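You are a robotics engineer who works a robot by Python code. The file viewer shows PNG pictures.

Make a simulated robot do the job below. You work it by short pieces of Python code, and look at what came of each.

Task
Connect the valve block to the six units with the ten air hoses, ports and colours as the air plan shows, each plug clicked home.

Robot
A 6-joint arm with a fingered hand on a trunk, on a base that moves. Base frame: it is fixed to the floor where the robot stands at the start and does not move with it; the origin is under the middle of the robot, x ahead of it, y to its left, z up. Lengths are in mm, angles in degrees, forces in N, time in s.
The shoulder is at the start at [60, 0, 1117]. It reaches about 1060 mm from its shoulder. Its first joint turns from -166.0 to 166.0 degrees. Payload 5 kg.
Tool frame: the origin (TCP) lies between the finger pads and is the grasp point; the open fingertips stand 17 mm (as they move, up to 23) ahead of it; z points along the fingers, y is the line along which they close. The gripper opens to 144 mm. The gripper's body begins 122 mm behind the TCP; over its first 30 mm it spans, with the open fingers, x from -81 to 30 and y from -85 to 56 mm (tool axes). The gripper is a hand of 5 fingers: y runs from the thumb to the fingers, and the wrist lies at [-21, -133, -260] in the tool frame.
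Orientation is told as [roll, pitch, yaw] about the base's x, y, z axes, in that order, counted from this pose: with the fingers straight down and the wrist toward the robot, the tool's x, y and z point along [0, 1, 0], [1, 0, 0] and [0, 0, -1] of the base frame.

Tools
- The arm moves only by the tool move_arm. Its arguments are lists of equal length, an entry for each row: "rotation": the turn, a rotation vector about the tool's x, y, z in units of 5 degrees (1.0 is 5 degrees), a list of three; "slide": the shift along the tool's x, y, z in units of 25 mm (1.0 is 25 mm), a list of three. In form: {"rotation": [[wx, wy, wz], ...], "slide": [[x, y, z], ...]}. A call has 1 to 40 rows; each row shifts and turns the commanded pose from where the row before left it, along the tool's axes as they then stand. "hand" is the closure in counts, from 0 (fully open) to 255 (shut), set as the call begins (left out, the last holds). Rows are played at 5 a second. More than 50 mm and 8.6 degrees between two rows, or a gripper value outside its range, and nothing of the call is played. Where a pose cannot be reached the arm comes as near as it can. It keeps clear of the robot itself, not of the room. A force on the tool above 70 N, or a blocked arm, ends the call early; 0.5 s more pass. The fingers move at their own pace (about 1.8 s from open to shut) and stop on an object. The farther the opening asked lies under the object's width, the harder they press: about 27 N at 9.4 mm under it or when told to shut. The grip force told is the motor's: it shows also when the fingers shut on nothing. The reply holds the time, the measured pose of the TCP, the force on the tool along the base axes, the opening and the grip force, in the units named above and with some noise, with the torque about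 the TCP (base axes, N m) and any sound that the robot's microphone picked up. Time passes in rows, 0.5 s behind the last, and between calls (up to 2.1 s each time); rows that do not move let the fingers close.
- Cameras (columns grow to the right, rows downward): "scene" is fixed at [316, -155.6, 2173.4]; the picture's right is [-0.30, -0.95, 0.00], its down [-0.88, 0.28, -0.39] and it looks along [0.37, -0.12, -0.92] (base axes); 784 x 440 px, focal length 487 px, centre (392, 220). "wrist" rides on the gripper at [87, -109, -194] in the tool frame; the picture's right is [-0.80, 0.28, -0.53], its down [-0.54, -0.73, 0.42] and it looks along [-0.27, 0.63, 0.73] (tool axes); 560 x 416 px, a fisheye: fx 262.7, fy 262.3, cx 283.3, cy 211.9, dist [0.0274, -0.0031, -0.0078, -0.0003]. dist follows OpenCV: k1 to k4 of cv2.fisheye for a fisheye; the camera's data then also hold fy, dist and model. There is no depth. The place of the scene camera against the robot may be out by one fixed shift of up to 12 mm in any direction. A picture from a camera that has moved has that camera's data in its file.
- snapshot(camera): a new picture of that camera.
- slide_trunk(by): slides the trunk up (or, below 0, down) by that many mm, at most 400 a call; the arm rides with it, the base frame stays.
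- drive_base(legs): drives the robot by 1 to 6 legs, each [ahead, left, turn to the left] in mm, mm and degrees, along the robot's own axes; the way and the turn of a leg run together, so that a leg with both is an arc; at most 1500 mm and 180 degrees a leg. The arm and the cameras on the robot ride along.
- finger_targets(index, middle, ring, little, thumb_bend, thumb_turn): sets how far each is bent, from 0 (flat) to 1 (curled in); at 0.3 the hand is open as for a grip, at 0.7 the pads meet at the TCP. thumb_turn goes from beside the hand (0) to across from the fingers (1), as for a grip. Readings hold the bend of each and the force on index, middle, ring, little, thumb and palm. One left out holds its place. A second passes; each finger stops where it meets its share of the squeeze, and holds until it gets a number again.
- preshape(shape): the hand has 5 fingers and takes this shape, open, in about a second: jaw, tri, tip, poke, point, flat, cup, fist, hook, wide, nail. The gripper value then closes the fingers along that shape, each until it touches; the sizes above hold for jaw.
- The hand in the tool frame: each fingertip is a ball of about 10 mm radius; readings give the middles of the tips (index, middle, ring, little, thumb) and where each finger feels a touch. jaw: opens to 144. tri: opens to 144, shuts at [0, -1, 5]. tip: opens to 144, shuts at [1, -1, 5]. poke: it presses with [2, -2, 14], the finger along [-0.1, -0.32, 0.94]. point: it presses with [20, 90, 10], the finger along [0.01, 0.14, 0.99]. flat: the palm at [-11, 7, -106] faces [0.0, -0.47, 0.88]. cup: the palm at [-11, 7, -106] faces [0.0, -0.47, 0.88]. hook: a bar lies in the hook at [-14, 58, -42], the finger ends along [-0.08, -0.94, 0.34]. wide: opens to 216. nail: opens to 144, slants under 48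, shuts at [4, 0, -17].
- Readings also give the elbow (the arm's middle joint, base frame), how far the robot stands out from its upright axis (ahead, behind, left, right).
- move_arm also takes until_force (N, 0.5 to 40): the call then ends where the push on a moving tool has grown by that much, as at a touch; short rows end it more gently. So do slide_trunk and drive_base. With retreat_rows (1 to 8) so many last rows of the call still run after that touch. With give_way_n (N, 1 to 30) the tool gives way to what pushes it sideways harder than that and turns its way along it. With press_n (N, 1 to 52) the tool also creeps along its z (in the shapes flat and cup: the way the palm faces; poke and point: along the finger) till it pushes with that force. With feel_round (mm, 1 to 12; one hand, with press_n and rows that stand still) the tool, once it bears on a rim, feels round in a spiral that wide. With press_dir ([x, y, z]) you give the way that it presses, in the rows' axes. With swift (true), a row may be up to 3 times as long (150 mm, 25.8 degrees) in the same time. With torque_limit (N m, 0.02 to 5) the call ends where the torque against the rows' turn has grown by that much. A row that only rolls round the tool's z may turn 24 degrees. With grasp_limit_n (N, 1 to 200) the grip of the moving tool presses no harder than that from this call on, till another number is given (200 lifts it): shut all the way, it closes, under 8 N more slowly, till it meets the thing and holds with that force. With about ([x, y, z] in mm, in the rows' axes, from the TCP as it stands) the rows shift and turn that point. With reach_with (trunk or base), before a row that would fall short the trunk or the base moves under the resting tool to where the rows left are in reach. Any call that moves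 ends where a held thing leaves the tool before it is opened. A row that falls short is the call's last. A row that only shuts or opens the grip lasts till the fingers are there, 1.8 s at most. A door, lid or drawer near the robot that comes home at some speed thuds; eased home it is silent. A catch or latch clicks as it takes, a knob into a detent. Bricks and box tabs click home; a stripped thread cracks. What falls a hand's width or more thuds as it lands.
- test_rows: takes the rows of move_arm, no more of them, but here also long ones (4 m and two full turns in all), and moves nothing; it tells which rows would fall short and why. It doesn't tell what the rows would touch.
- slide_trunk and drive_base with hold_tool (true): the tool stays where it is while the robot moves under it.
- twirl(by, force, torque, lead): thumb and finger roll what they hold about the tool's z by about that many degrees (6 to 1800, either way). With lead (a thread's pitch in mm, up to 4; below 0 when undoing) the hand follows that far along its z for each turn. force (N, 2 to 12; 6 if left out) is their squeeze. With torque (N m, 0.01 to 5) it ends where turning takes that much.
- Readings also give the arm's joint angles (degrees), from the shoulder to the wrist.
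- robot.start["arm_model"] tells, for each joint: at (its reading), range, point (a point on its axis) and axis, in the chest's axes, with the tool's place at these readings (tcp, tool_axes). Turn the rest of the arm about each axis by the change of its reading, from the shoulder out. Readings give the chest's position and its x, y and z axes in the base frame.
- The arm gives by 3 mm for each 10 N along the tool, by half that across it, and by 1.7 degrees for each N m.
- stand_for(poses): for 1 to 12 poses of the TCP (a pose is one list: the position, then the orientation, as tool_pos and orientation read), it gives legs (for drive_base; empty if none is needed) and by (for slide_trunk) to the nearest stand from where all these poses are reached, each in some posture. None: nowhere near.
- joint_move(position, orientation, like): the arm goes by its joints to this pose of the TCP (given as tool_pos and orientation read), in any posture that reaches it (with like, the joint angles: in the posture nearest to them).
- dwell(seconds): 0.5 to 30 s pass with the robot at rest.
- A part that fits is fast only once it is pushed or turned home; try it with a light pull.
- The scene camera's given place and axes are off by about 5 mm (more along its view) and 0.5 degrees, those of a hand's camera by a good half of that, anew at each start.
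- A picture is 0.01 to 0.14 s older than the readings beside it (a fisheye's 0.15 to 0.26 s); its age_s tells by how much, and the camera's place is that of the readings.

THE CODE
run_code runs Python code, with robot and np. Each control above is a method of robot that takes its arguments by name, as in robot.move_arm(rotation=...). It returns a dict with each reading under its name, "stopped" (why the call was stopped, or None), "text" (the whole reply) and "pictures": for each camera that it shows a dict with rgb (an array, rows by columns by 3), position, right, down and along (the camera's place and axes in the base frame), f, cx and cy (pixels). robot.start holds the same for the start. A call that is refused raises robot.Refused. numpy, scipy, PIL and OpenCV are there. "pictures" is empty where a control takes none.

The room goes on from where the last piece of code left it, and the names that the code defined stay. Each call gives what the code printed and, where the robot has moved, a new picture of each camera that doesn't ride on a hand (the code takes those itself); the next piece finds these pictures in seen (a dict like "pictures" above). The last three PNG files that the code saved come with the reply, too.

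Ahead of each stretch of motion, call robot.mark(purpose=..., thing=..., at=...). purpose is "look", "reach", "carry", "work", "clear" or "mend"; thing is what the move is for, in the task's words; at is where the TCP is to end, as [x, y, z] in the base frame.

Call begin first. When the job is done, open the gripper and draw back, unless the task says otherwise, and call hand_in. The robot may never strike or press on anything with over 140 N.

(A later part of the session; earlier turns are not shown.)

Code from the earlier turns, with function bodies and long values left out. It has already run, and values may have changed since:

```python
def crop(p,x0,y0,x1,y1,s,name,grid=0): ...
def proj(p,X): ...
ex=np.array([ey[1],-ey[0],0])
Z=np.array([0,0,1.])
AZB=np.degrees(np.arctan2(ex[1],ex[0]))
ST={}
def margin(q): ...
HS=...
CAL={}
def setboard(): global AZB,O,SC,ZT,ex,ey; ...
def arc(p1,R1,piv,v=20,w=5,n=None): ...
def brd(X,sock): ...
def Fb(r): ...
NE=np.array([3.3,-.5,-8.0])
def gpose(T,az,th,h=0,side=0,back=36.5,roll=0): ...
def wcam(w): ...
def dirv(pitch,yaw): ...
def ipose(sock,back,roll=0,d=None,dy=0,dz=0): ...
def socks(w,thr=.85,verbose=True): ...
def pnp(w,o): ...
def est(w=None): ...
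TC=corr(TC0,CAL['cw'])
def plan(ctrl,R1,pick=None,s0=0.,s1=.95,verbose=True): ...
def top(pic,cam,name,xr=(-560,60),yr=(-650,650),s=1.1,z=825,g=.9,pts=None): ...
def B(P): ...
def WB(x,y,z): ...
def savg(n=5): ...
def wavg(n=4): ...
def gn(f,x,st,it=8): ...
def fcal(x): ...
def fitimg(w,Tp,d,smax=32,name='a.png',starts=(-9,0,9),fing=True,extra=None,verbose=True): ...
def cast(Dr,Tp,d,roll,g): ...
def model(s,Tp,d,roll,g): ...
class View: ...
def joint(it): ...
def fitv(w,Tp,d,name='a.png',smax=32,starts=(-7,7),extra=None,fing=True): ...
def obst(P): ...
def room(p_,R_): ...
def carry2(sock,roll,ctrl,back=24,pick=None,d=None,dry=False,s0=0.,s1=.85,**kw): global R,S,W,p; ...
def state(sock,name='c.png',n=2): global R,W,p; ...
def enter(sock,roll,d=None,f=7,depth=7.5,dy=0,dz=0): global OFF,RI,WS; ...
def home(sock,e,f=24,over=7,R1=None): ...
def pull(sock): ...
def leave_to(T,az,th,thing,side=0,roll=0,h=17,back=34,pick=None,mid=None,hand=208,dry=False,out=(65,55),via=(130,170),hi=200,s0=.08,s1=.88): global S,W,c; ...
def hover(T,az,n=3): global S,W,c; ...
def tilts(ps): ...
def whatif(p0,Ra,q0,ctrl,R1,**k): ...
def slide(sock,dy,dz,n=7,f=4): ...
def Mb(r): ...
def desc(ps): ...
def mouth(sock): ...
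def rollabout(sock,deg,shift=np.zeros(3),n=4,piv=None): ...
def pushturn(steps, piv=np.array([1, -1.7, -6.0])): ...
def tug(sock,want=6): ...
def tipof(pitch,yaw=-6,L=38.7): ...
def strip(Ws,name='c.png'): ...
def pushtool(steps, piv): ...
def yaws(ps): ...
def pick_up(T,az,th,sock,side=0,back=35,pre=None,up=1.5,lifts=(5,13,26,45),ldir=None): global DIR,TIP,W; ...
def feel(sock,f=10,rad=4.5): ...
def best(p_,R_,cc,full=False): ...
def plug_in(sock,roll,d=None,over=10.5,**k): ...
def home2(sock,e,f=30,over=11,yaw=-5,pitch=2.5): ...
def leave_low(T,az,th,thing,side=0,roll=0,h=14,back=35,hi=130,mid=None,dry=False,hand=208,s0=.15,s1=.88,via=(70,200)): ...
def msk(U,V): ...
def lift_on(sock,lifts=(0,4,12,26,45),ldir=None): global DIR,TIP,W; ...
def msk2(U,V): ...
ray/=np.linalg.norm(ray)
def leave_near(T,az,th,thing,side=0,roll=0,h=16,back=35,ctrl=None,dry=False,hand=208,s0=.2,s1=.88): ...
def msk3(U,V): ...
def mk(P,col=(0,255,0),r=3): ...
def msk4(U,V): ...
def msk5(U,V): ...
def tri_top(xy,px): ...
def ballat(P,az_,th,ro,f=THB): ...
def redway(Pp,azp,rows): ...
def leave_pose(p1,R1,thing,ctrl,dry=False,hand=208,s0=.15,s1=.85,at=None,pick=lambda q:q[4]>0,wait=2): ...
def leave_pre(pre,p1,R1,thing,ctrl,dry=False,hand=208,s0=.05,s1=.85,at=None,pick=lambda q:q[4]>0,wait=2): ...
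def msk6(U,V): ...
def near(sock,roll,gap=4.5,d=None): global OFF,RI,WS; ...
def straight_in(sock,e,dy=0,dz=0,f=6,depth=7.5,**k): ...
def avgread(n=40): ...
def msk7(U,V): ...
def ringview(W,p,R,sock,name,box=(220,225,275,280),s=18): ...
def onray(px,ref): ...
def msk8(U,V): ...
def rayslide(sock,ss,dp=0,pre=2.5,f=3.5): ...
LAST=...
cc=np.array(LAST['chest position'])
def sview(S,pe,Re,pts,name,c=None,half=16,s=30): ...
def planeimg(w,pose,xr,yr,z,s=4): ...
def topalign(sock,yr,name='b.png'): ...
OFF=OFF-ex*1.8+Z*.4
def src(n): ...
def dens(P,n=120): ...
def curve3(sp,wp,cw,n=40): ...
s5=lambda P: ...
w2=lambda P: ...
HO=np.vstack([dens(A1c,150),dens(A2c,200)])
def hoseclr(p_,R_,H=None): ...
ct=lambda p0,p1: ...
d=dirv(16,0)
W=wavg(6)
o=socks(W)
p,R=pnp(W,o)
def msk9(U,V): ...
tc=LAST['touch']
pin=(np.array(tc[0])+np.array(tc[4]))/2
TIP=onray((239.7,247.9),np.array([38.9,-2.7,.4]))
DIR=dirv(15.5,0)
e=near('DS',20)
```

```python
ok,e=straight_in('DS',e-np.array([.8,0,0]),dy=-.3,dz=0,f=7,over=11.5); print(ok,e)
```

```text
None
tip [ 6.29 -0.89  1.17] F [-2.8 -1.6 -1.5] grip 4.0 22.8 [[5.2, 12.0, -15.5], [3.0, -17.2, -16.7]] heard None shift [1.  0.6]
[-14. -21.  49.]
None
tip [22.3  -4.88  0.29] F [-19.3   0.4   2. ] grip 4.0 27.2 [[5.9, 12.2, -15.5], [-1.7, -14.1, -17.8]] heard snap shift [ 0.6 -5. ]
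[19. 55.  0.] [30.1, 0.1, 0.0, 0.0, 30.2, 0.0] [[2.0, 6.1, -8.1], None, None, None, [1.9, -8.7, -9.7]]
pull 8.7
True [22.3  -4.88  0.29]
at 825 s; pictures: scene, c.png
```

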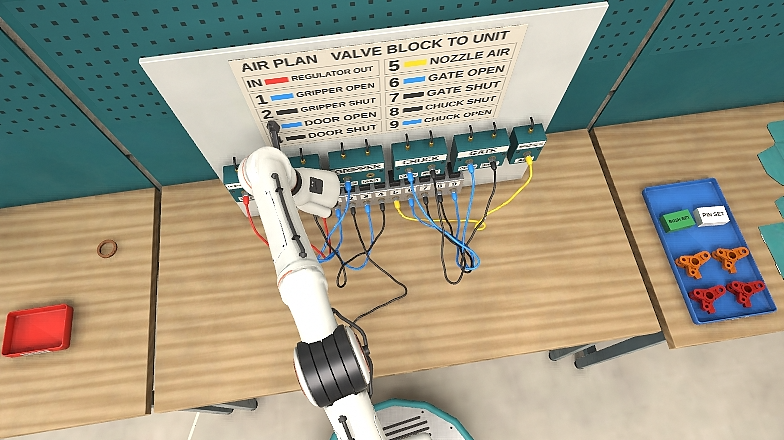

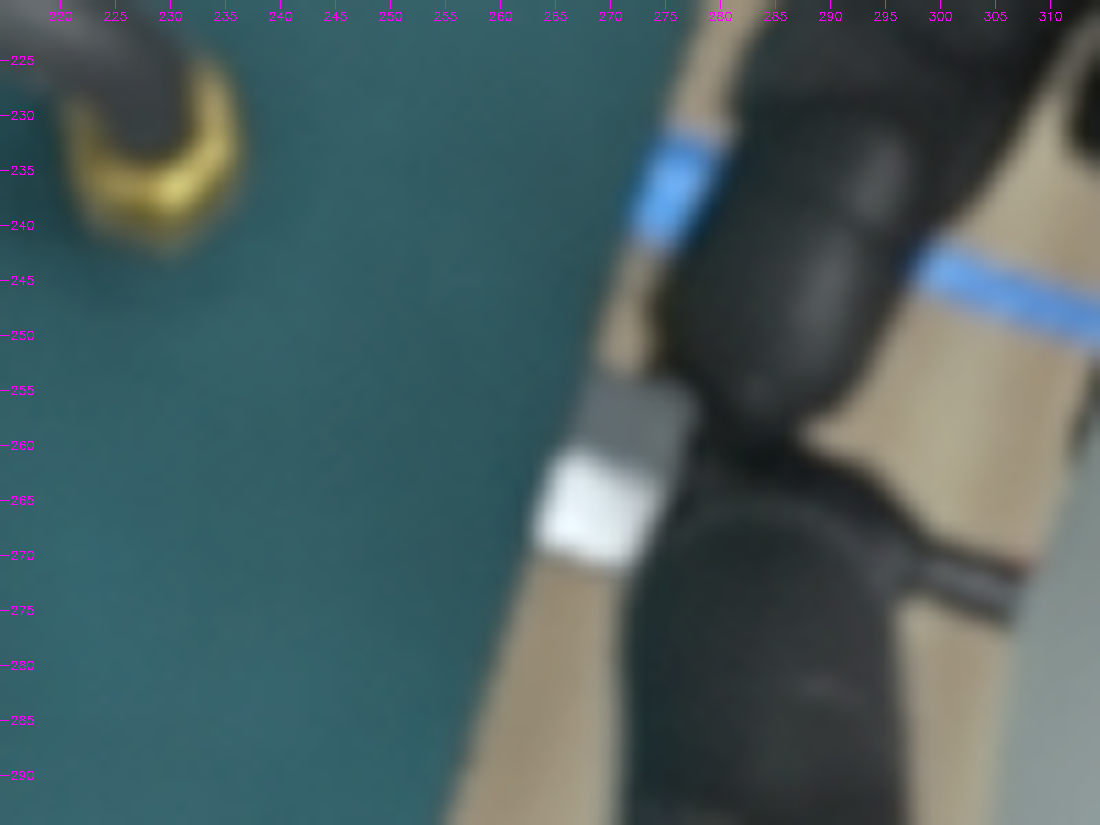

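```python
W=wavg(5); c=wcam(W); S=savg(4)
top(W,c,'a.png',(-520,-200),(40,400),3.2,z=828); crop(W,0,0,560,416,2,'b.png'); top(S,SC,'c.png',(-500,30),(-320,460),1.9)
```

```text
at 825 s; pictures: a.png, b.png, c.png
```

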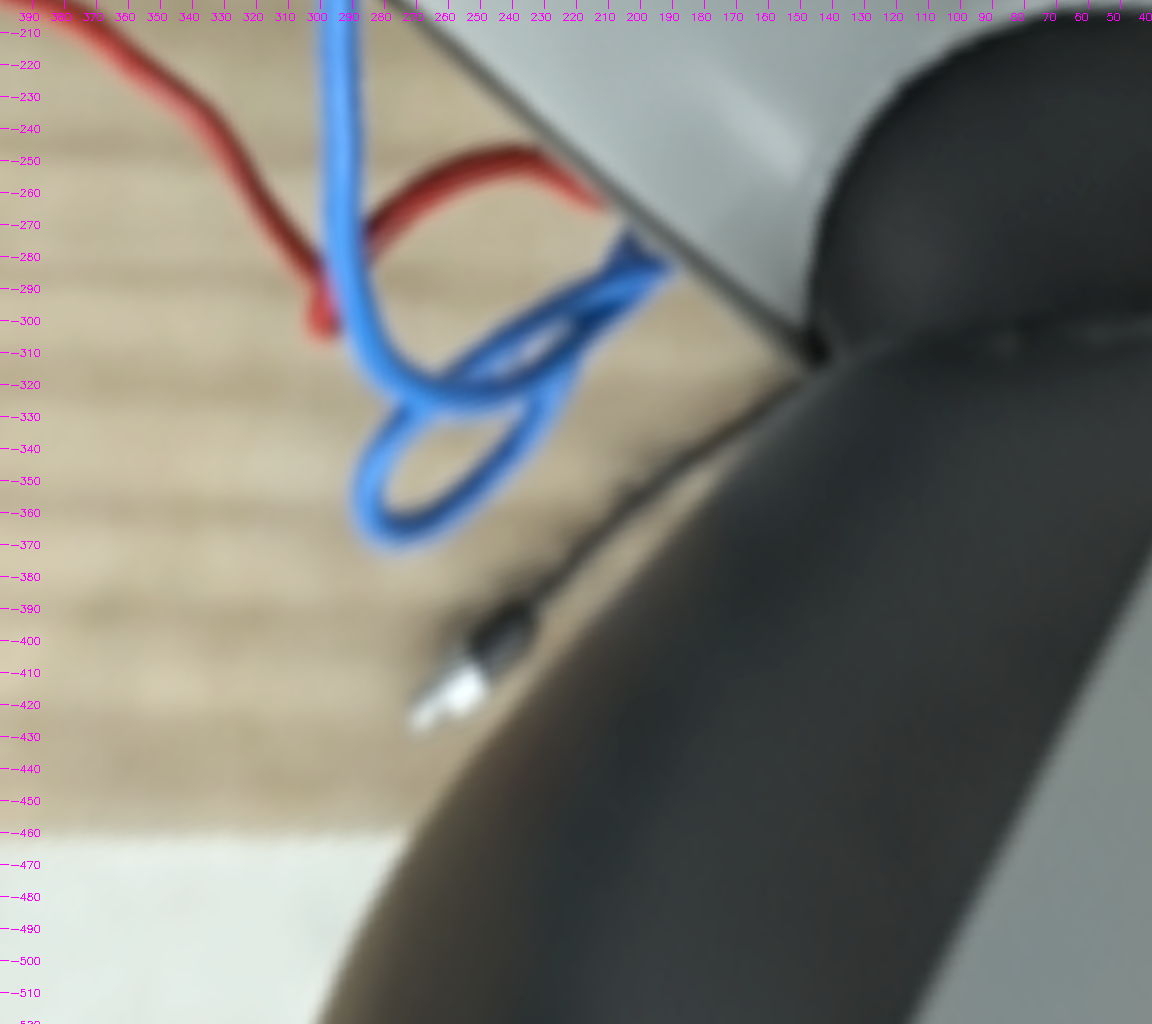

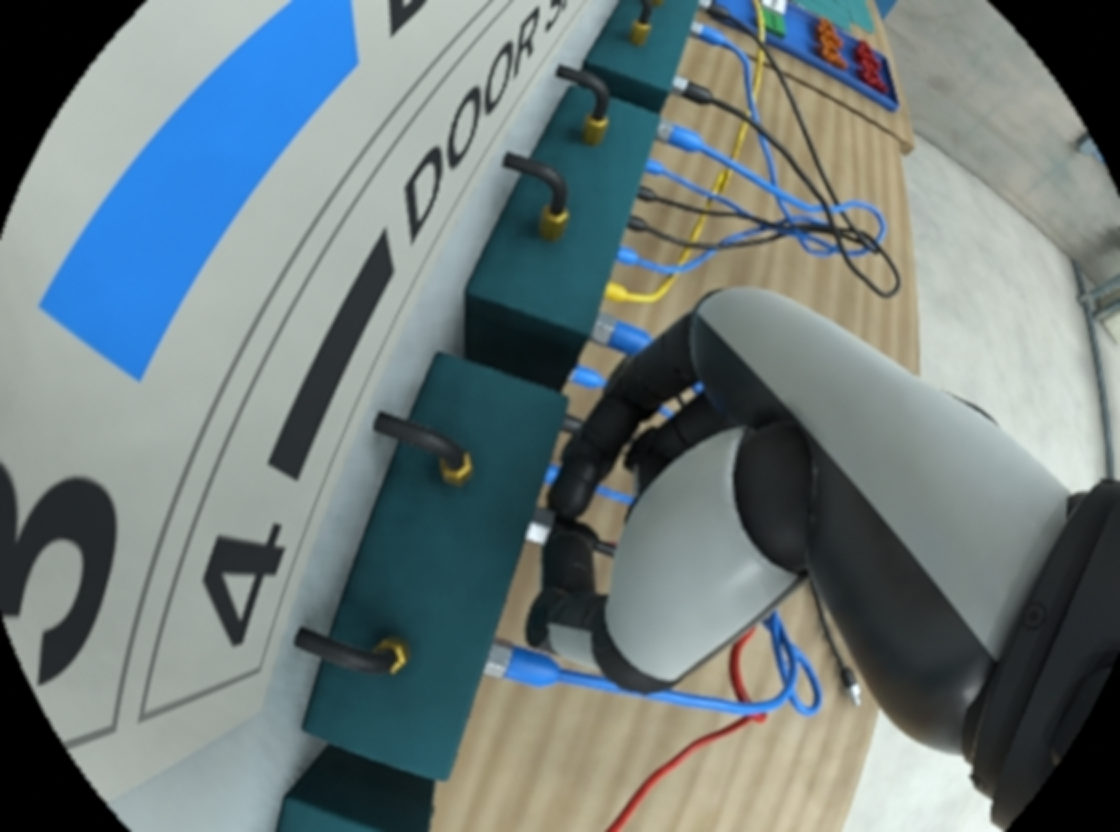

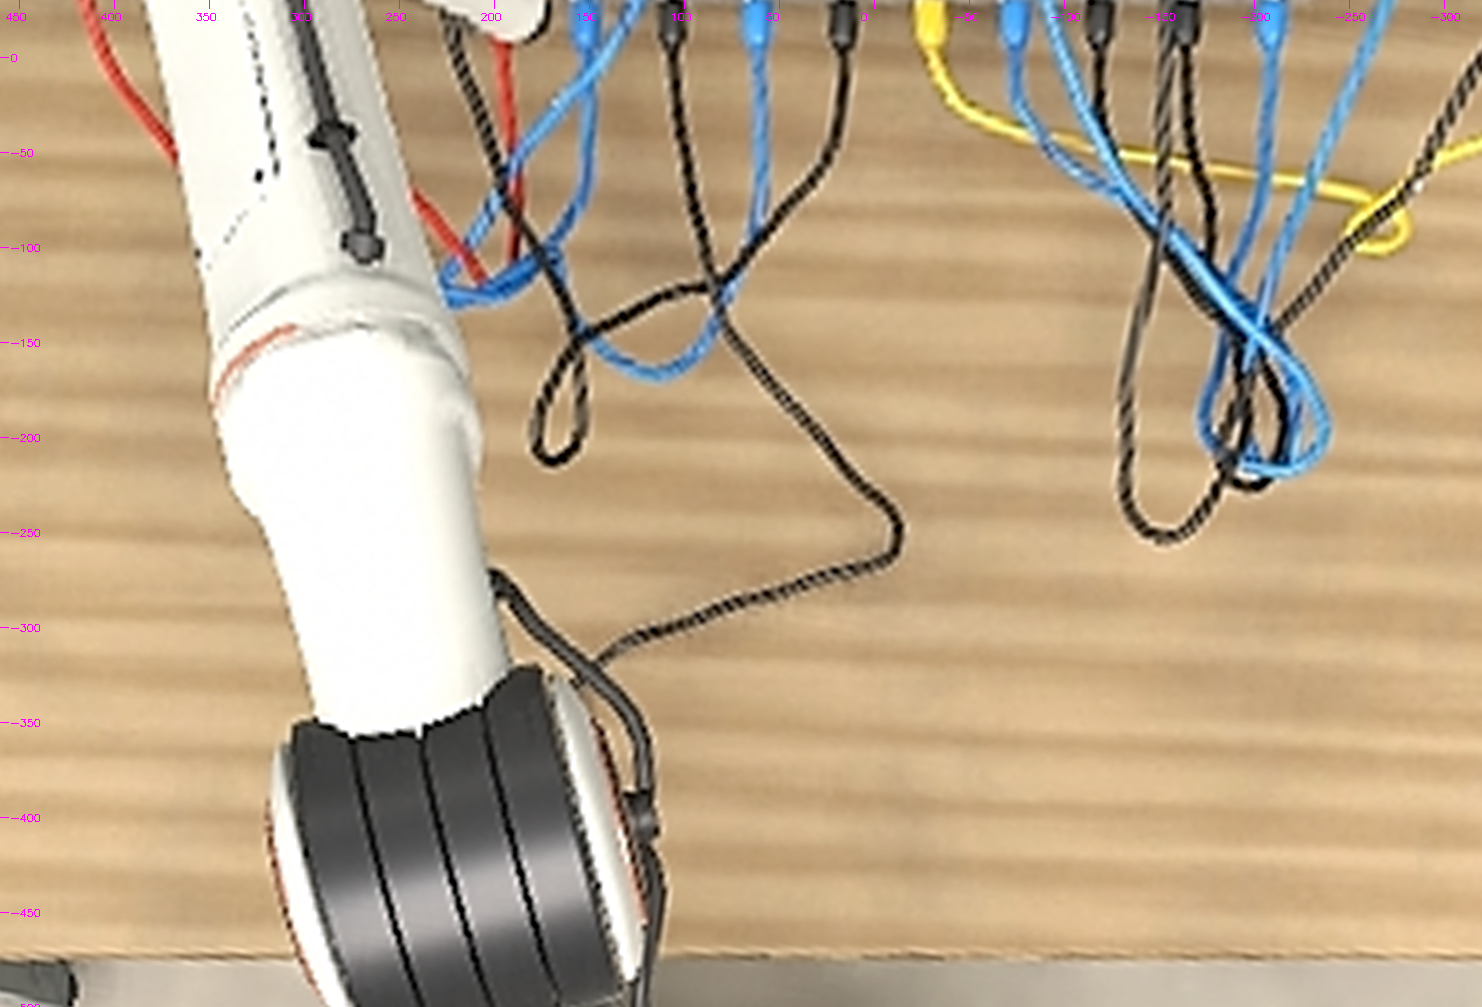

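```python
T=WB(-421,274.5,828); az=AZB+131.5
e_=est(); ST['p'],ST['R']=e_[0]+OFF-ex*2,e_[1]
def onrayS(y_,x_,z):  # a point seen in the top view at (x,y), lifted to height z along the scene ray
    P=WB(x_,y_,825); o_=np.array(SC['position']); return o_+(P-o_)*(z-o_[2])/(825-o_[2])
Bc=dens([WB(-45,206,1068)]+[onrayS(y,x,z) for y,x,z in [(190,-80,1040),(158,-140,1000),(153,-195,970),(170,-213,950),(178,-190,930),(158,-148,910),(90,-120,880),(22,-55,885)]],200)
print([B(x).round().tolist() for x in Bc[::20]])
HO2=np.vstack([HO,Bc])
p1,R1=gpose(T,az,28,h=17,back=35); print(B(p1),best(p1,R1,cc,True),best(*gpose(T,az,28,0,0,35),cc))
TIP0=TIP.copy()
def hclr(p_,R_,H):
    sp=np.vstack([HS,[[4,23,-16,10],[3,-24,-17,10]]]); C=sp[:,:3]@R_.T+p_; d=np.linalg.norm(C[:,None]-H[None],axis=2).min(1)-sp[:,3]-2.5; return int(d.min())
ctl=lambda p0,up,p1:[p0+up*30-ex*60,WB(-300,290,1160),WB(-400,290,1050),p1+Z*90]
sv=dict(ST); p0=ST['p'].copy(); R_=ST['R']; up=-R_[:,2]; up=up-ex*(up@ex); up/=np.linalg.norm(up)
ST['p']=p0+up*30-ex*18
for s0,s1 in ((.05,.8),(.15,.85),(.05,.65)):
    for o_ in plan(ctl(ST['p'],up,p1)+[p1],R1,s0=s0,s1=s1,pick=lambda q:q[4]>0): print(s0,s1,[hclr(*x,HO2) for x in o_[1]],[int(margin(q)) for q in o_[4][::len(o_[4])//12]])
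ST.update(sv)
```

```text
[[-45.0, 206.0, 1068.0], [-94.0, 192.0, 1056.0], [-143.0, 178.0, 1045.0], [-182.0, 160.0, 1020.0], [-218.0, 146.0, 986.0], [-248.0, 160.0, 952.0], [-209.0, 165.0, 924.0], [-170.0, 141.0, 905.0], [-146.0, 100.0, 885.0], [-113.0, 61.0, 882.0]]
[-397.99  249.25  833.91] [14.0, 33.0, 134.0, 74.0, 52.0, -133.0] 13(j3)/51
  end [  14.   32.  134.   74.   52. -133.] rows 27 clear (24, 198, 8) margin 10 turn 148 of 135 max tilt 45
0.05 0.8 [36, 39, 42, 45, 49, 53, 57, 56, 57, 59, 64, 70, 76, 71, 68, 66, 67, 70, 73, 70, 66, 64, 60, 49, 51, 54, 58] [66, 72, 65, 59, 51, 43, 35, 26, 18, 12, 10, 10, 11]
  end [  14.   32.  134.   74.   52. -133.] rows 28 clear (24, 198, 8) margin 10 turn 151 of 135 max tilt 48
0.15 0.85 [36, 41, 50, 56, 62, 66, 67, 65, 65, 67, 70, 76, 77, 73, 68, 66, 66, 67, 65, 63, 61, 58, 55, 51, 48, 51, 54, 58] [66, 70, 62, 56, 50, 43, 36, 29, 21, 14, 10, 10, 11]
  end [  14.   32.  134.   74.   52. -133.] rows 27 clear (24, 198, 8) margin 10 turn 146 of 135 max tilt 43
0.05 0.65 [36, 39, 41, 43, 46, 49, 53, 53, 53, 55, 59, 66, 68, 67, 63, 61, 61, 65, 72, 77, 74, 68, 63, 50, 50, 54, 58] [66, 72, 66, 60, 52, 43, 32, 23, 16, 12, 10, 10, 11]
at 825 s; pictures: none, as the robot has not moved
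```

```python
sv=dict(ST); TIP=np.array([38.5,-2.8,.7]); DIR=dirv(16,0); d=dirv(16,0)
pg,Rg=gpose(T,az,28,42,0,35); ST['p'],ST['R']=pg,Rg; ST['q']=np.array(best(pg,Rg,cc,True))
pe,Re=ipose('GrS',24,20,d)
HO3=np.vstack([HO2,dens([WB(-10,-54,1070),WB(-70,-60,1058),WB(-150,-110,1000),WB(-230,-170,940)],100)])
print(B(CAL['P']['CO']),[hoseclr(*ipose('GrS',b,20,d),HO3) for b in (100,60,24,0,-16)],room(*ipose('GrS',-16,20,d)),best(*ipose('GrS',-16,20,d),cc))
for nm,ct in dict(a=lambda p0,p1:[WB(-390,230,960),WB(-330,90,1110),p1-ex*130+Z*30,p1-ex*45+Z*5],
                  b=lambda p0,p1:[WB(-390,250,1000),WB(-300,130,1130),p1-ex*130+Z*30,p1-ex*45+Z*5]).items():
    for s0,s1 in ((0,.8),(.1,.8),(.2,.85)):
        for o_ in plan(ct(ST['p'],pe)+[pe],Re,s0=s0,s1=s1,pick=lambda q:q[4]>0): print(nm,s0,s1,[hoseclr(*x,HO3)[0] for x in o_[1]],[int(margin(q)) for q in o_[4][::len(o_[4])//12]])
ST.update(sv)
```

```text
[  -0.29  -55.27 1070.  ] [(70, 15), (48, 11), (38, 11), (34, 11), (32, 11)] [ 24. 108.  96.  69.  35.  72.  13.  69.  67.  34.  25.  12.  18.] 70(j3)/69
  end [  8.  29.  83. -39.  65.  90.] rows 24 clear (37, 198, 11) margin 11 turn 136 of 130 max tilt 42
a 0 0.8 [49, 37, 32, 36, 43, 54, 59, 55, 55, 59, 66, 75, 81, 76, 75, 78, 84, 88, 79, 71, 66, 55, 42, 38] [11, 10, 11, 15, 21, 27, 33, 38, 43, 47, 50, 56, 61]
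  end [  8.  29.  83. -39.  65.  90.] rows 24 clear (37, 198, 11) margin 11 turn 137 of 130 max tilt 40
a 0.1 0.8 [48, 35, 33, 37, 48, 59, 63, 60, 60, 63, 70, 80, 80, 76, 75, 79, 86, 85, 76, 70, 66, 56, 42, 38] [11, 11, 12, 15, 21, 28, 34, 39, 43, 47, 50, 56, 61]
  end [  8.  29.  83. -39.  65.  90.] rows 25 clear (37, 198, 11) margin 11 turn 137 of 130 max tilt 38
a 0.2 0.85 [48, 35, 32, 38, 50, 61, 70, 66, 64, 67, 73, 82, 80, 77, 76, 79, 84, 80, 72, 66, 62, 60, 55, 42, 38] [11, 11, 13, 17, 22, 30, 37, 43, 47, 50, 52, 56, 61]
  end [  8.  29.  83. -39.  65.  90.] rows 24 clear (37, 198, 11) margin 10 turn 136 of 130 max tilt 40
b 0 0.8 [50, 39, 36, 40, 45, 55, 63, 72, 67, 64, 65, 71, 80, 76, 72, 73, 78, 83, 74, 67, 63, 56, 42, 38] [11, 9, 11, 16, 22, 29, 35, 40, 44, 47, 51, 56, 61]
  end [  8.  29.  83. -39.  65.  90.] rows 25 clear (37, 198, 11) margin 11 turn 137 of 130 max tilt 39
b 0.1 0.8 [50, 40, 40, 45, 52, 58, 65, 75, 69, 65, 65, 71, 79, 78, 73, 72, 75, 82, 79, 71, 65, 63, 56, 42, 38] [11, 11, 12, 16, 22, 29, 36, 40, 44, 47, 51, 56, 61]
  end [  8.  29.  83. -39.  65.  90.] rows 25 clear (37, 198, 11) margin 11 turn 137 of 130 max tilt 37
b 0.2 0.85 [50, 40, 40, 48, 58, 63, 71, 73, 67, 65, 68, 76, 80, 75, 72, 74, 79, 77, 69, 62, 59, 58, 56, 42, 38] [11, 11, 14, 18, 24, 31, 38, 44, 47, 50, 52, 56, 61]
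at 825 s; pictures: none, as the robot has not moved
```

```python
leave_pre([(12,4),(30,18)],p1,R1,'black hose plug (free end of port 2 hose)',ctl,s0=.1,s1=.82,at=gpose(T,az,28,0,0,35)[0])
hover(T,az)
```

```text
end [  14.   32.  134.   74.   52. -133.] rows 27 clear (24, 198, 8) margin 10 turn 149 of 135 max tilt 46
   [[-23, 202, 1071], [-50, 196, 1093], [-103, 207, 1107], [-145, 219, 1112], [-182, 231, 1112], [-216, 241, 1108], [-248, 250, 1100], [-277, 257, 1088], [-305, 263, 1073], [-331, 266, 1052], [-353, 267, 1026], [-372, 266, 994], [-388, 262, 951], [-397, 252, 877], [-398, 249, 834]]
   cam [[10, 228, 1304], [-4, 223, 1321], [-18, 222, 1327], [-44, 226, 1335], [-61, 229, 1339]] [18, 31, 40, 63, 80, 94, 101, 109, 116, 124, 133, 138, 143, 150, 158, 167, 178, 190, 202, 205, 194, 183, 170, 155, 136, 107, 66, 37, 22]
  test: every row is in reach
t 834.1 stop None p [553.2, -11.6, 833.5] F [-0.1, -0.4, 0.0] w 26.1 0.1 q [14, 33, 135, 75, 52, -135] tr 1168.2 {"joints allow a turn about the tool's z of": [50.0, -60.0]}
   meas-cmd [-2.26  2.52 -0.41] [ 0.22 -0.34 -0.3 ]
at 834 s; pictures: scene, a.png, b.png, c.png
```

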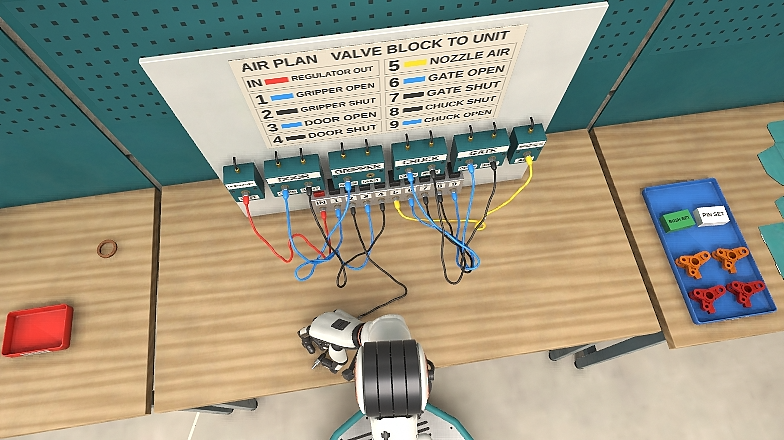

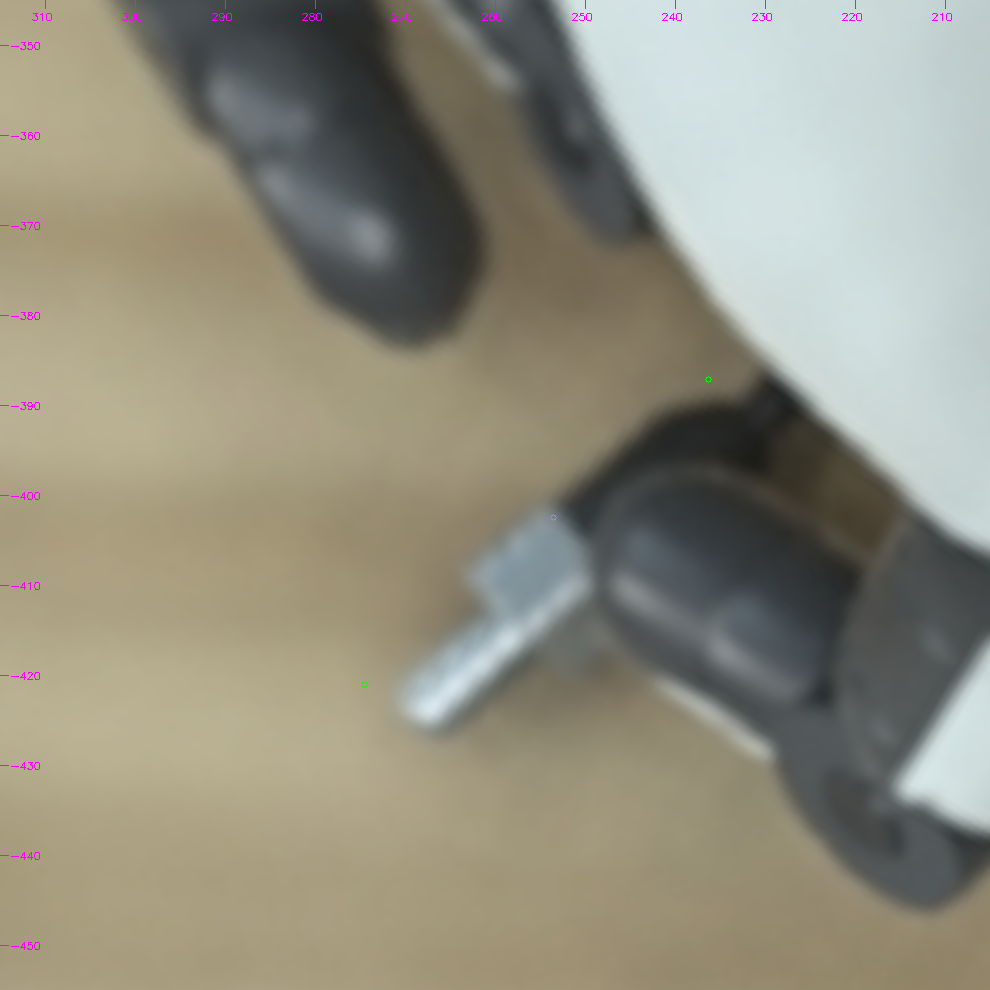

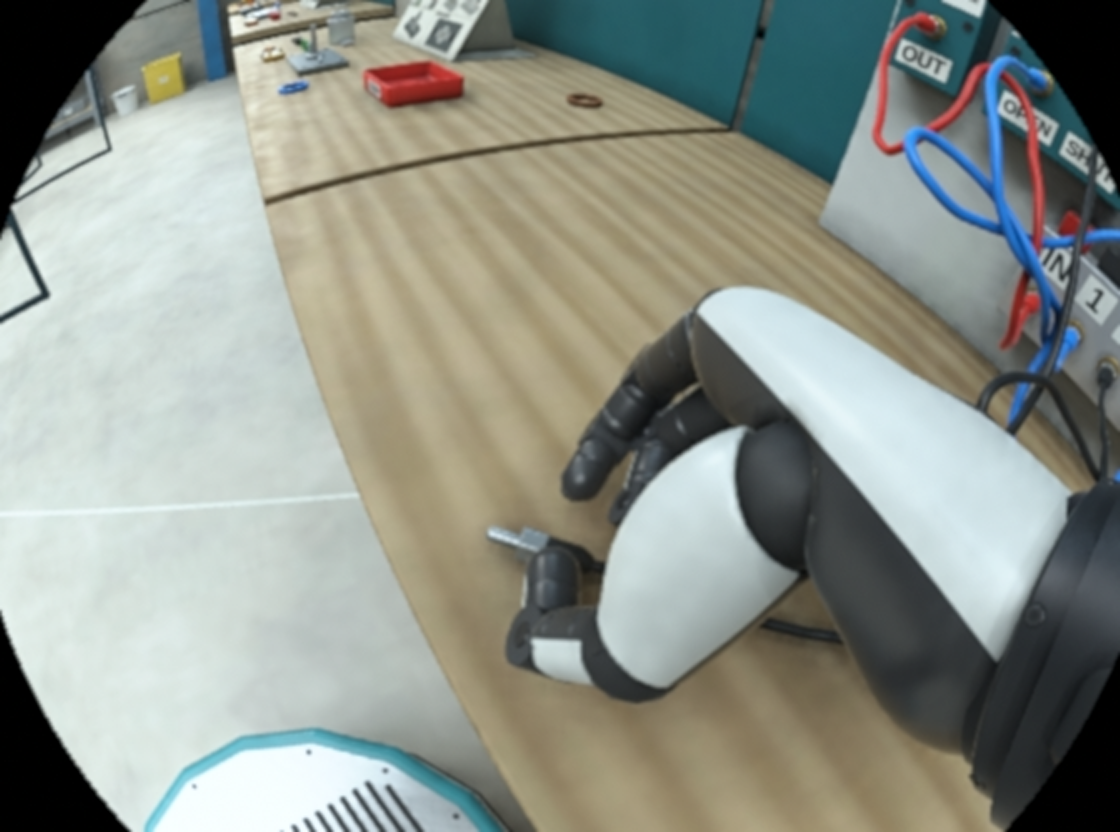

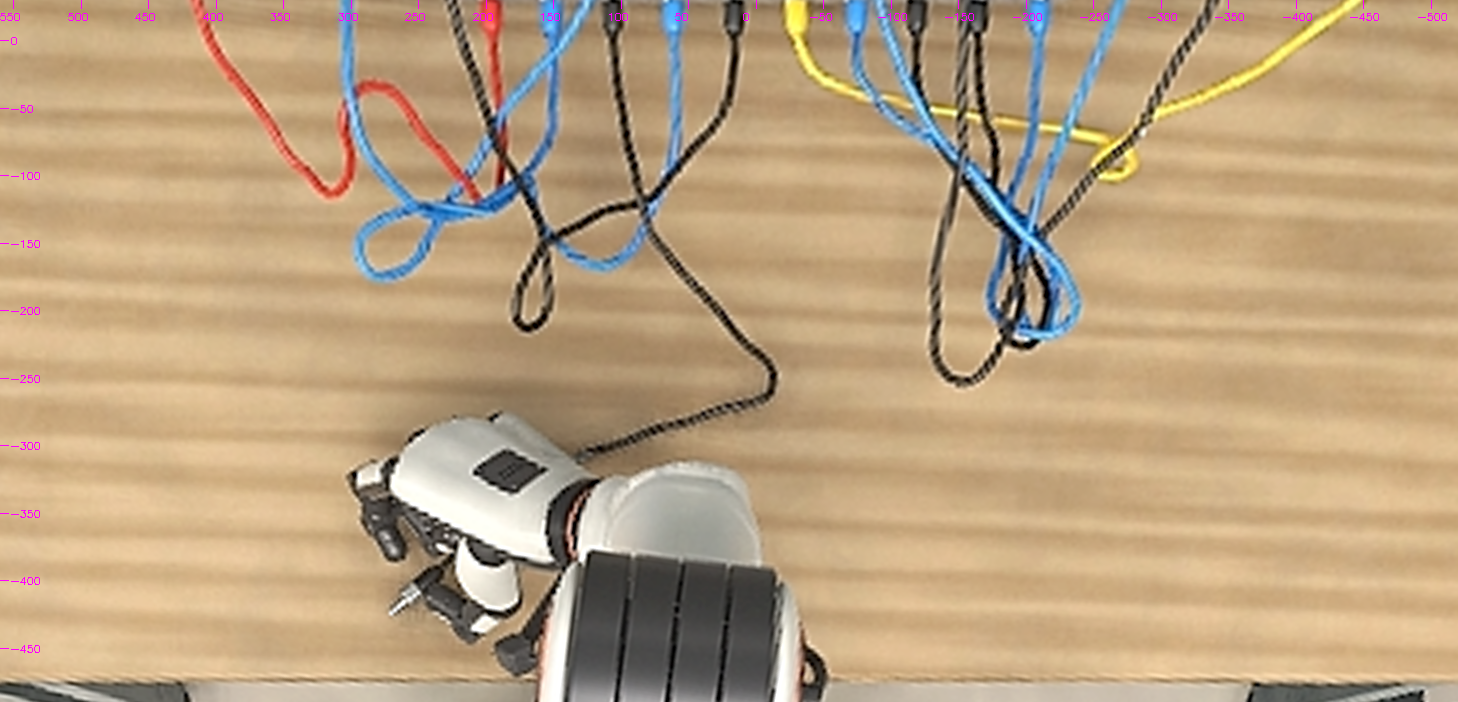

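```python
T=WB(-425,269.3,828); az=AZB+131.5
robot.mark(purpose='reach',thing='black hose plug (free end of port 2 hose)',at=gpose(T,az,28,0,0,35)[0].round().tolist())
pa,Ra=gpose(T,az,28,12.5,0,35); pre=arc(pa,Ra,NE,v=7,w=4)+[gpose(T,az,28,h,0,35) for h in (8,4.5)]
print([B(x[0]).round(1).tolist() for x in pre])
ok=pick_up(T,az,28,'GrS',side=0,back=35,pre=pre,lifts=(4,12,26,45),ldir=ex*.15); print(ok)
```

```text
[[-400.9, 247.6, 831.5], [-402.0, 244.0, 829.4], [-402.0, 244.0, 824.9], [-402.0, 244.0, 821.4]]
touch h -0.8 [-0.4, 0.2, -0.7] [[-3.0, 17.0, -6.1], None, None, None, None] True
shut 7.7 12.7 [[5.1, 12.0, -16.0], [3.6, -17.6, -17.8]] [[6.0, 5.4, -9.9], None, None, None, [6.2, -10.3, -8.8]]
t 839.5 stop None p [555.5, -20.9, 860.1] F [1.0, 0.7, -0.7] w 5.2 12.2 q [15, 28, 135, 69, 52, -128] tr 1168.1 {'touch': [[4.6, 5.5, -8.6], None, None, None, [4.7, -10.0, -10.2]], "joints allow a turn about the tool's z of": [40.0, -60.0]}
   meas-cmd [-2.21 -1.05 -2.97] [-0.11  0.01 -0.08]
[[5.0, 10.6, -15.0], [4.4, -16.8, -18.5]] [14.2, 0.0, 0.0, 0.0, 13.9, 0.0]
  rms 5.86 tip [37.4 -1.9  2.5] pitch 23.2 yaw 0.7 pinch at 37.6
  rms 5.89 tip [38.3 -2.5  1.3] pitch 19.5 yaw -0.3 pinch at 37.7
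  rms 5.90 tip [38.6 -2.6  1.1] pitch 17.5 yaw -1.2 pinch at 37.7
[37.95 -2.24  1.84] [ 0.94 -0.    0.35]
True
at 840 s; pictures: scene, b.png, c.png, a.png
```

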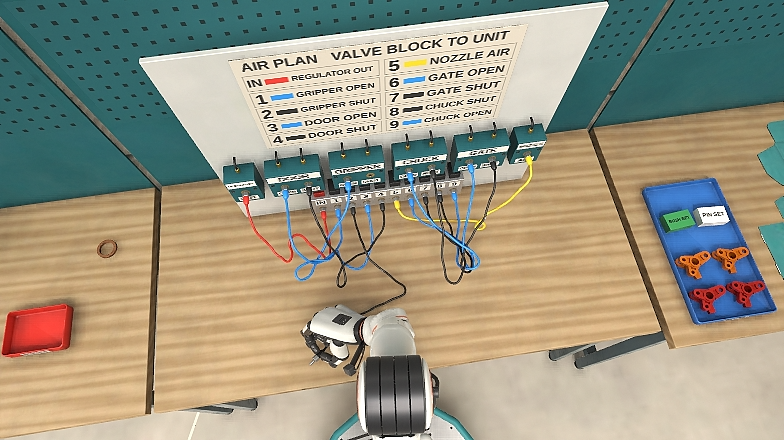

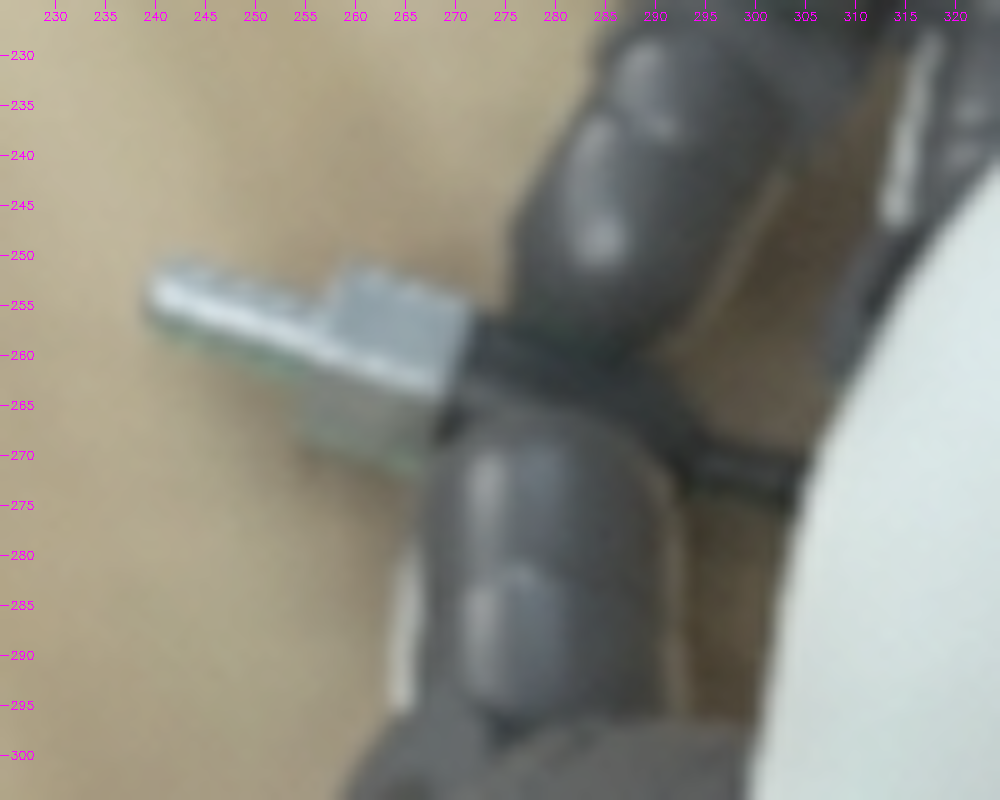

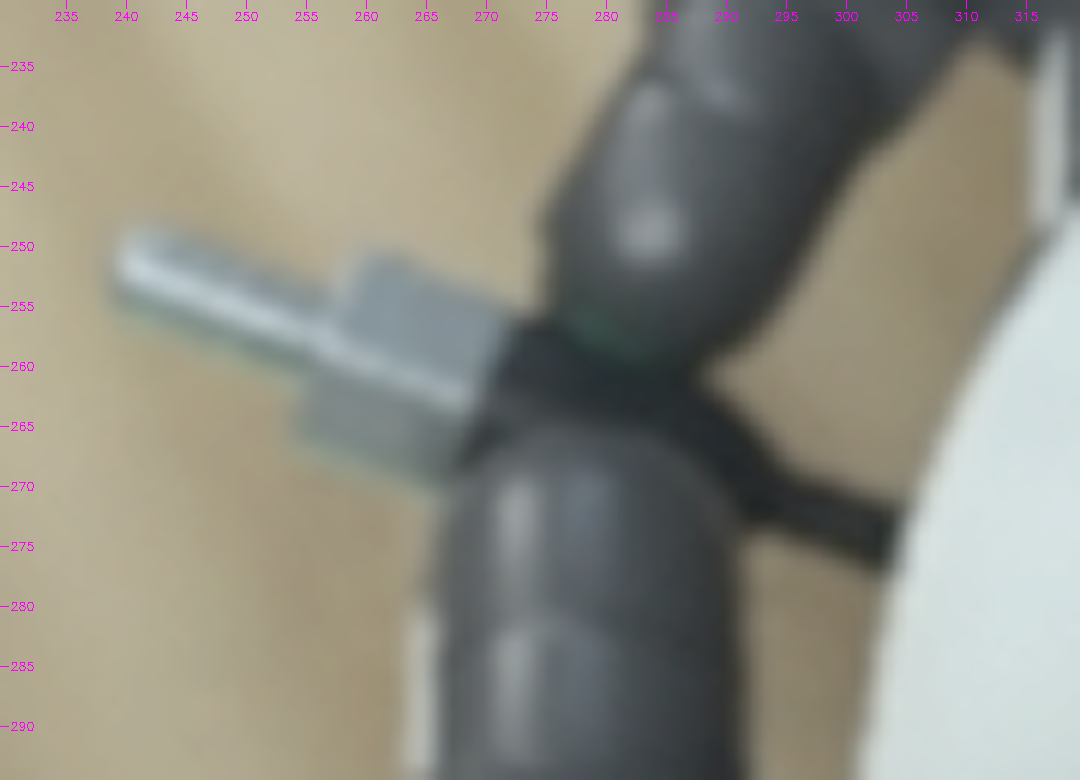

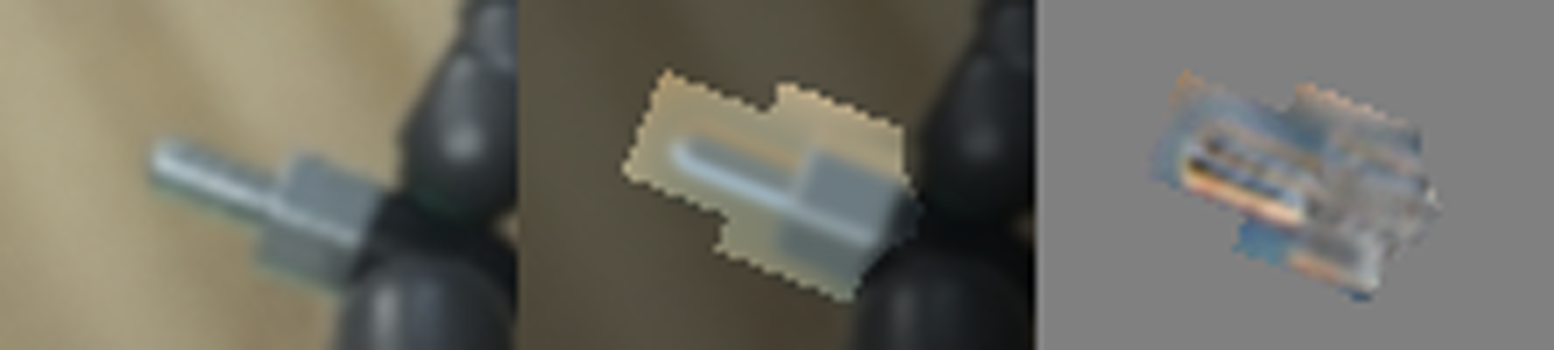

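```python
TIP=np.array([38.7,-3.0,.6]); DIR=dirv(15.5,0); d=dirv(15.5,0)
ct=lambda p0,p1:[WB(-385,235,990),WB(-310,110,1120),p1-ex*130+Z*30,p1-ex*45+Z*5]
carry2('GrS',20,ct,pick=lambda q:q[4]>0,d=d,hand=255,s0=.08,s1=.8)
t_,d_=fitv(W,TIP,dirv(16,0),starts=(-6,6)); print(t_,d_, brd(p+R@t_,'GrS'), Fb(LAST), proj(TC,t_))
```

```text
end [  8.  30.  82. -39.  66.  89.] rows 24 clear (36, 198, 11) margin 12 turn 137 of 131 max tilt 39
  home [  8.  38.  70. -40.  71.  86.] True [[-394, 241, 875], [-379, 222, 940], [-357, 196, 988], [-334, 171, 1019], [-310, 149, 1041], [-285, 128, 1057], [-260, 110, 1068], [-234, 93, 1075], [-206, 78, 1078], [-174, 65, 1077], [-136, 54, 1073], [-76, 46, 1062]]
  test: every row is in reach
t 845.2 stop None p [859.4, -263.6, 1059.3] F [0.5, 0.2, -1.3] w 4.6 12.3 q [8, 31, 81, -39, 67, 89] tr 1167.5 {'touch': [[3.0, 4.4, -9.0], None, None, None, [2.8, -9.8, -10.7]], "joints allow a turn about the tool's z of": [60.0, -50.0]}
   meas-cmd [ 1.83  1.66 -0.5 ] [ 0.17  0.45 -0.03]
[[5.0, 10.6, -15.0], [3.3, -17.4, -17.9]] [13.1, 0.0, 0.1, 0.0, 12.3, 0.0]
pnp 1 [ 0.74  0.42 -0.01 -0.    0.    0.01] rms 0.02
  rms 11.59 tip [ 43.   -7.2 -11.4] pitch 3.3 yaw 0.2 pinch at 39.1
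  rms 11.60 tip [ 42.9  -6.8 -11.1] pitch 2.0 yaw 0.1 pinch at 38.9
  rms 11.61 tip [ 42.8  -6.9 -10.8] pitch 3.2 yaw -0.5 pinch at 39.0
[ 42.92  -6.98 -11.12] [ 1.   -0.    0.05] [-20.     1.66  12.35] [ 0.5  0.3 -1.3] [239.32 244.55]
at 845 s; pictures: scene, b.png, c.png, a.png
```

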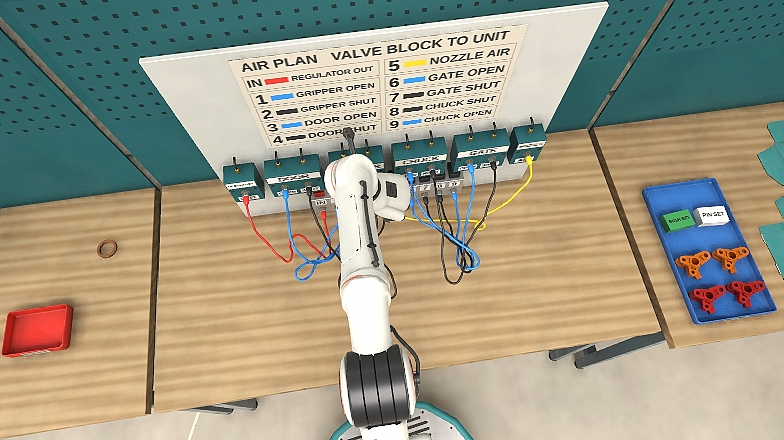

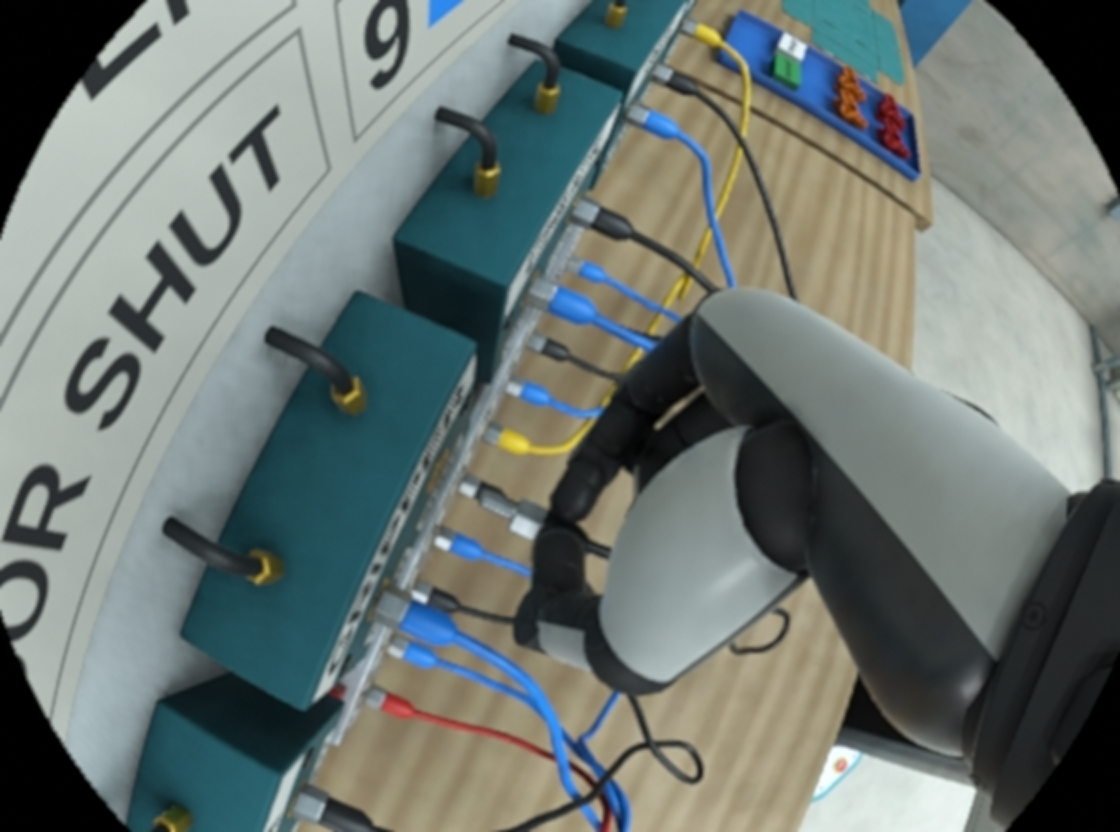

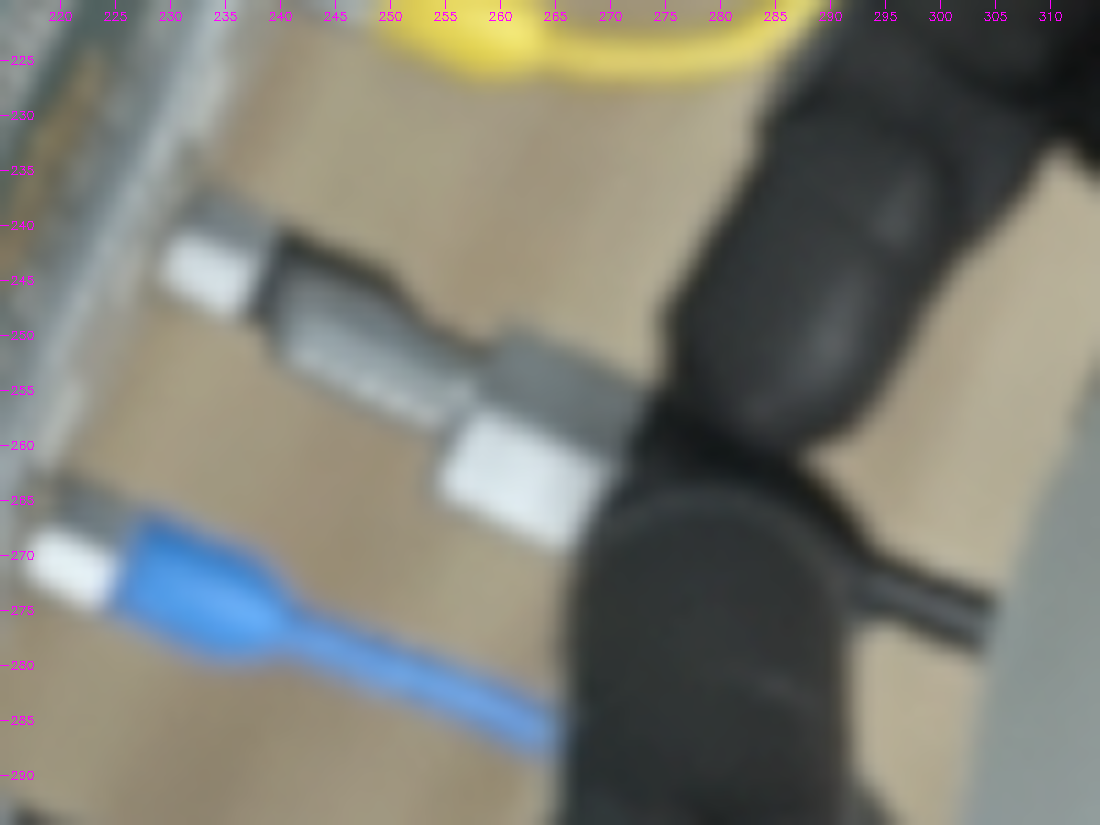

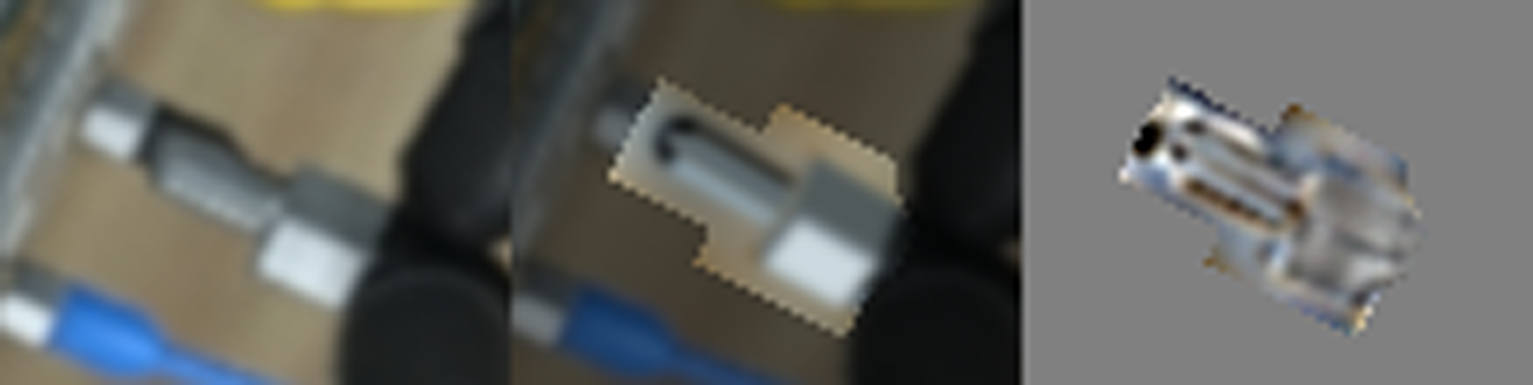

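```python
W=wavg(6); o=socks(W); p,R=pnp(W,o); ST['p'],ST['R']=p,R
def msk10(U,V): return ((V>250.5+(U-242)*.42)&(U>241))|(U>257)
t_,d_=fitv(W,onray((240.3,249.2),np.array([38.3,-3,1.])),dirv(16,0),starts=(-8,-4,4,8),extra=msk10); print(t_,d_,proj(TC,t_))
tc=LAST['touch']; pin=(np.array(tc[0])+np.array(tc[4]))/2
ringview(W,p,R,'GrS','b.png',box=(200,215,275,280),s=14)
print(proj(TC,np.array([38.7,-3.04,.54])))
```

```text
GrS [ 1.  -0.2] 0.9;
pnp 1 [ 0.75  0.39  0.   -0.    0.    0.01] rms 0.02
  rms 5.16 tip [39.  -2.6 -0.8] pitch 14.6 yaw 3.1 pinch at 37.7
  rms 5.17 tip [38.4 -1.8  0.7] pitch 16.7 yaw 3.7 pinch at 37.8
  rms 5.17 tip [38.7 -2.1  0.1] pitch 16.0 yaw 3.4 pinch at 37.7
  rms 5.20 tip [38.5 -1.9  0.3] pitch 15.8 yaw 3.8 pinch at 37.7
  rms 5.22 tip [38.7 -2.   0.1] pitch 14.8 yaw 3.1 pinch at 37.7
[38.69 -2.13  0.01] [0.96 0.06 0.27] [240.35 246.86]
[239.7 247.9]
at 845 s; pictures: a.png, b.png
```

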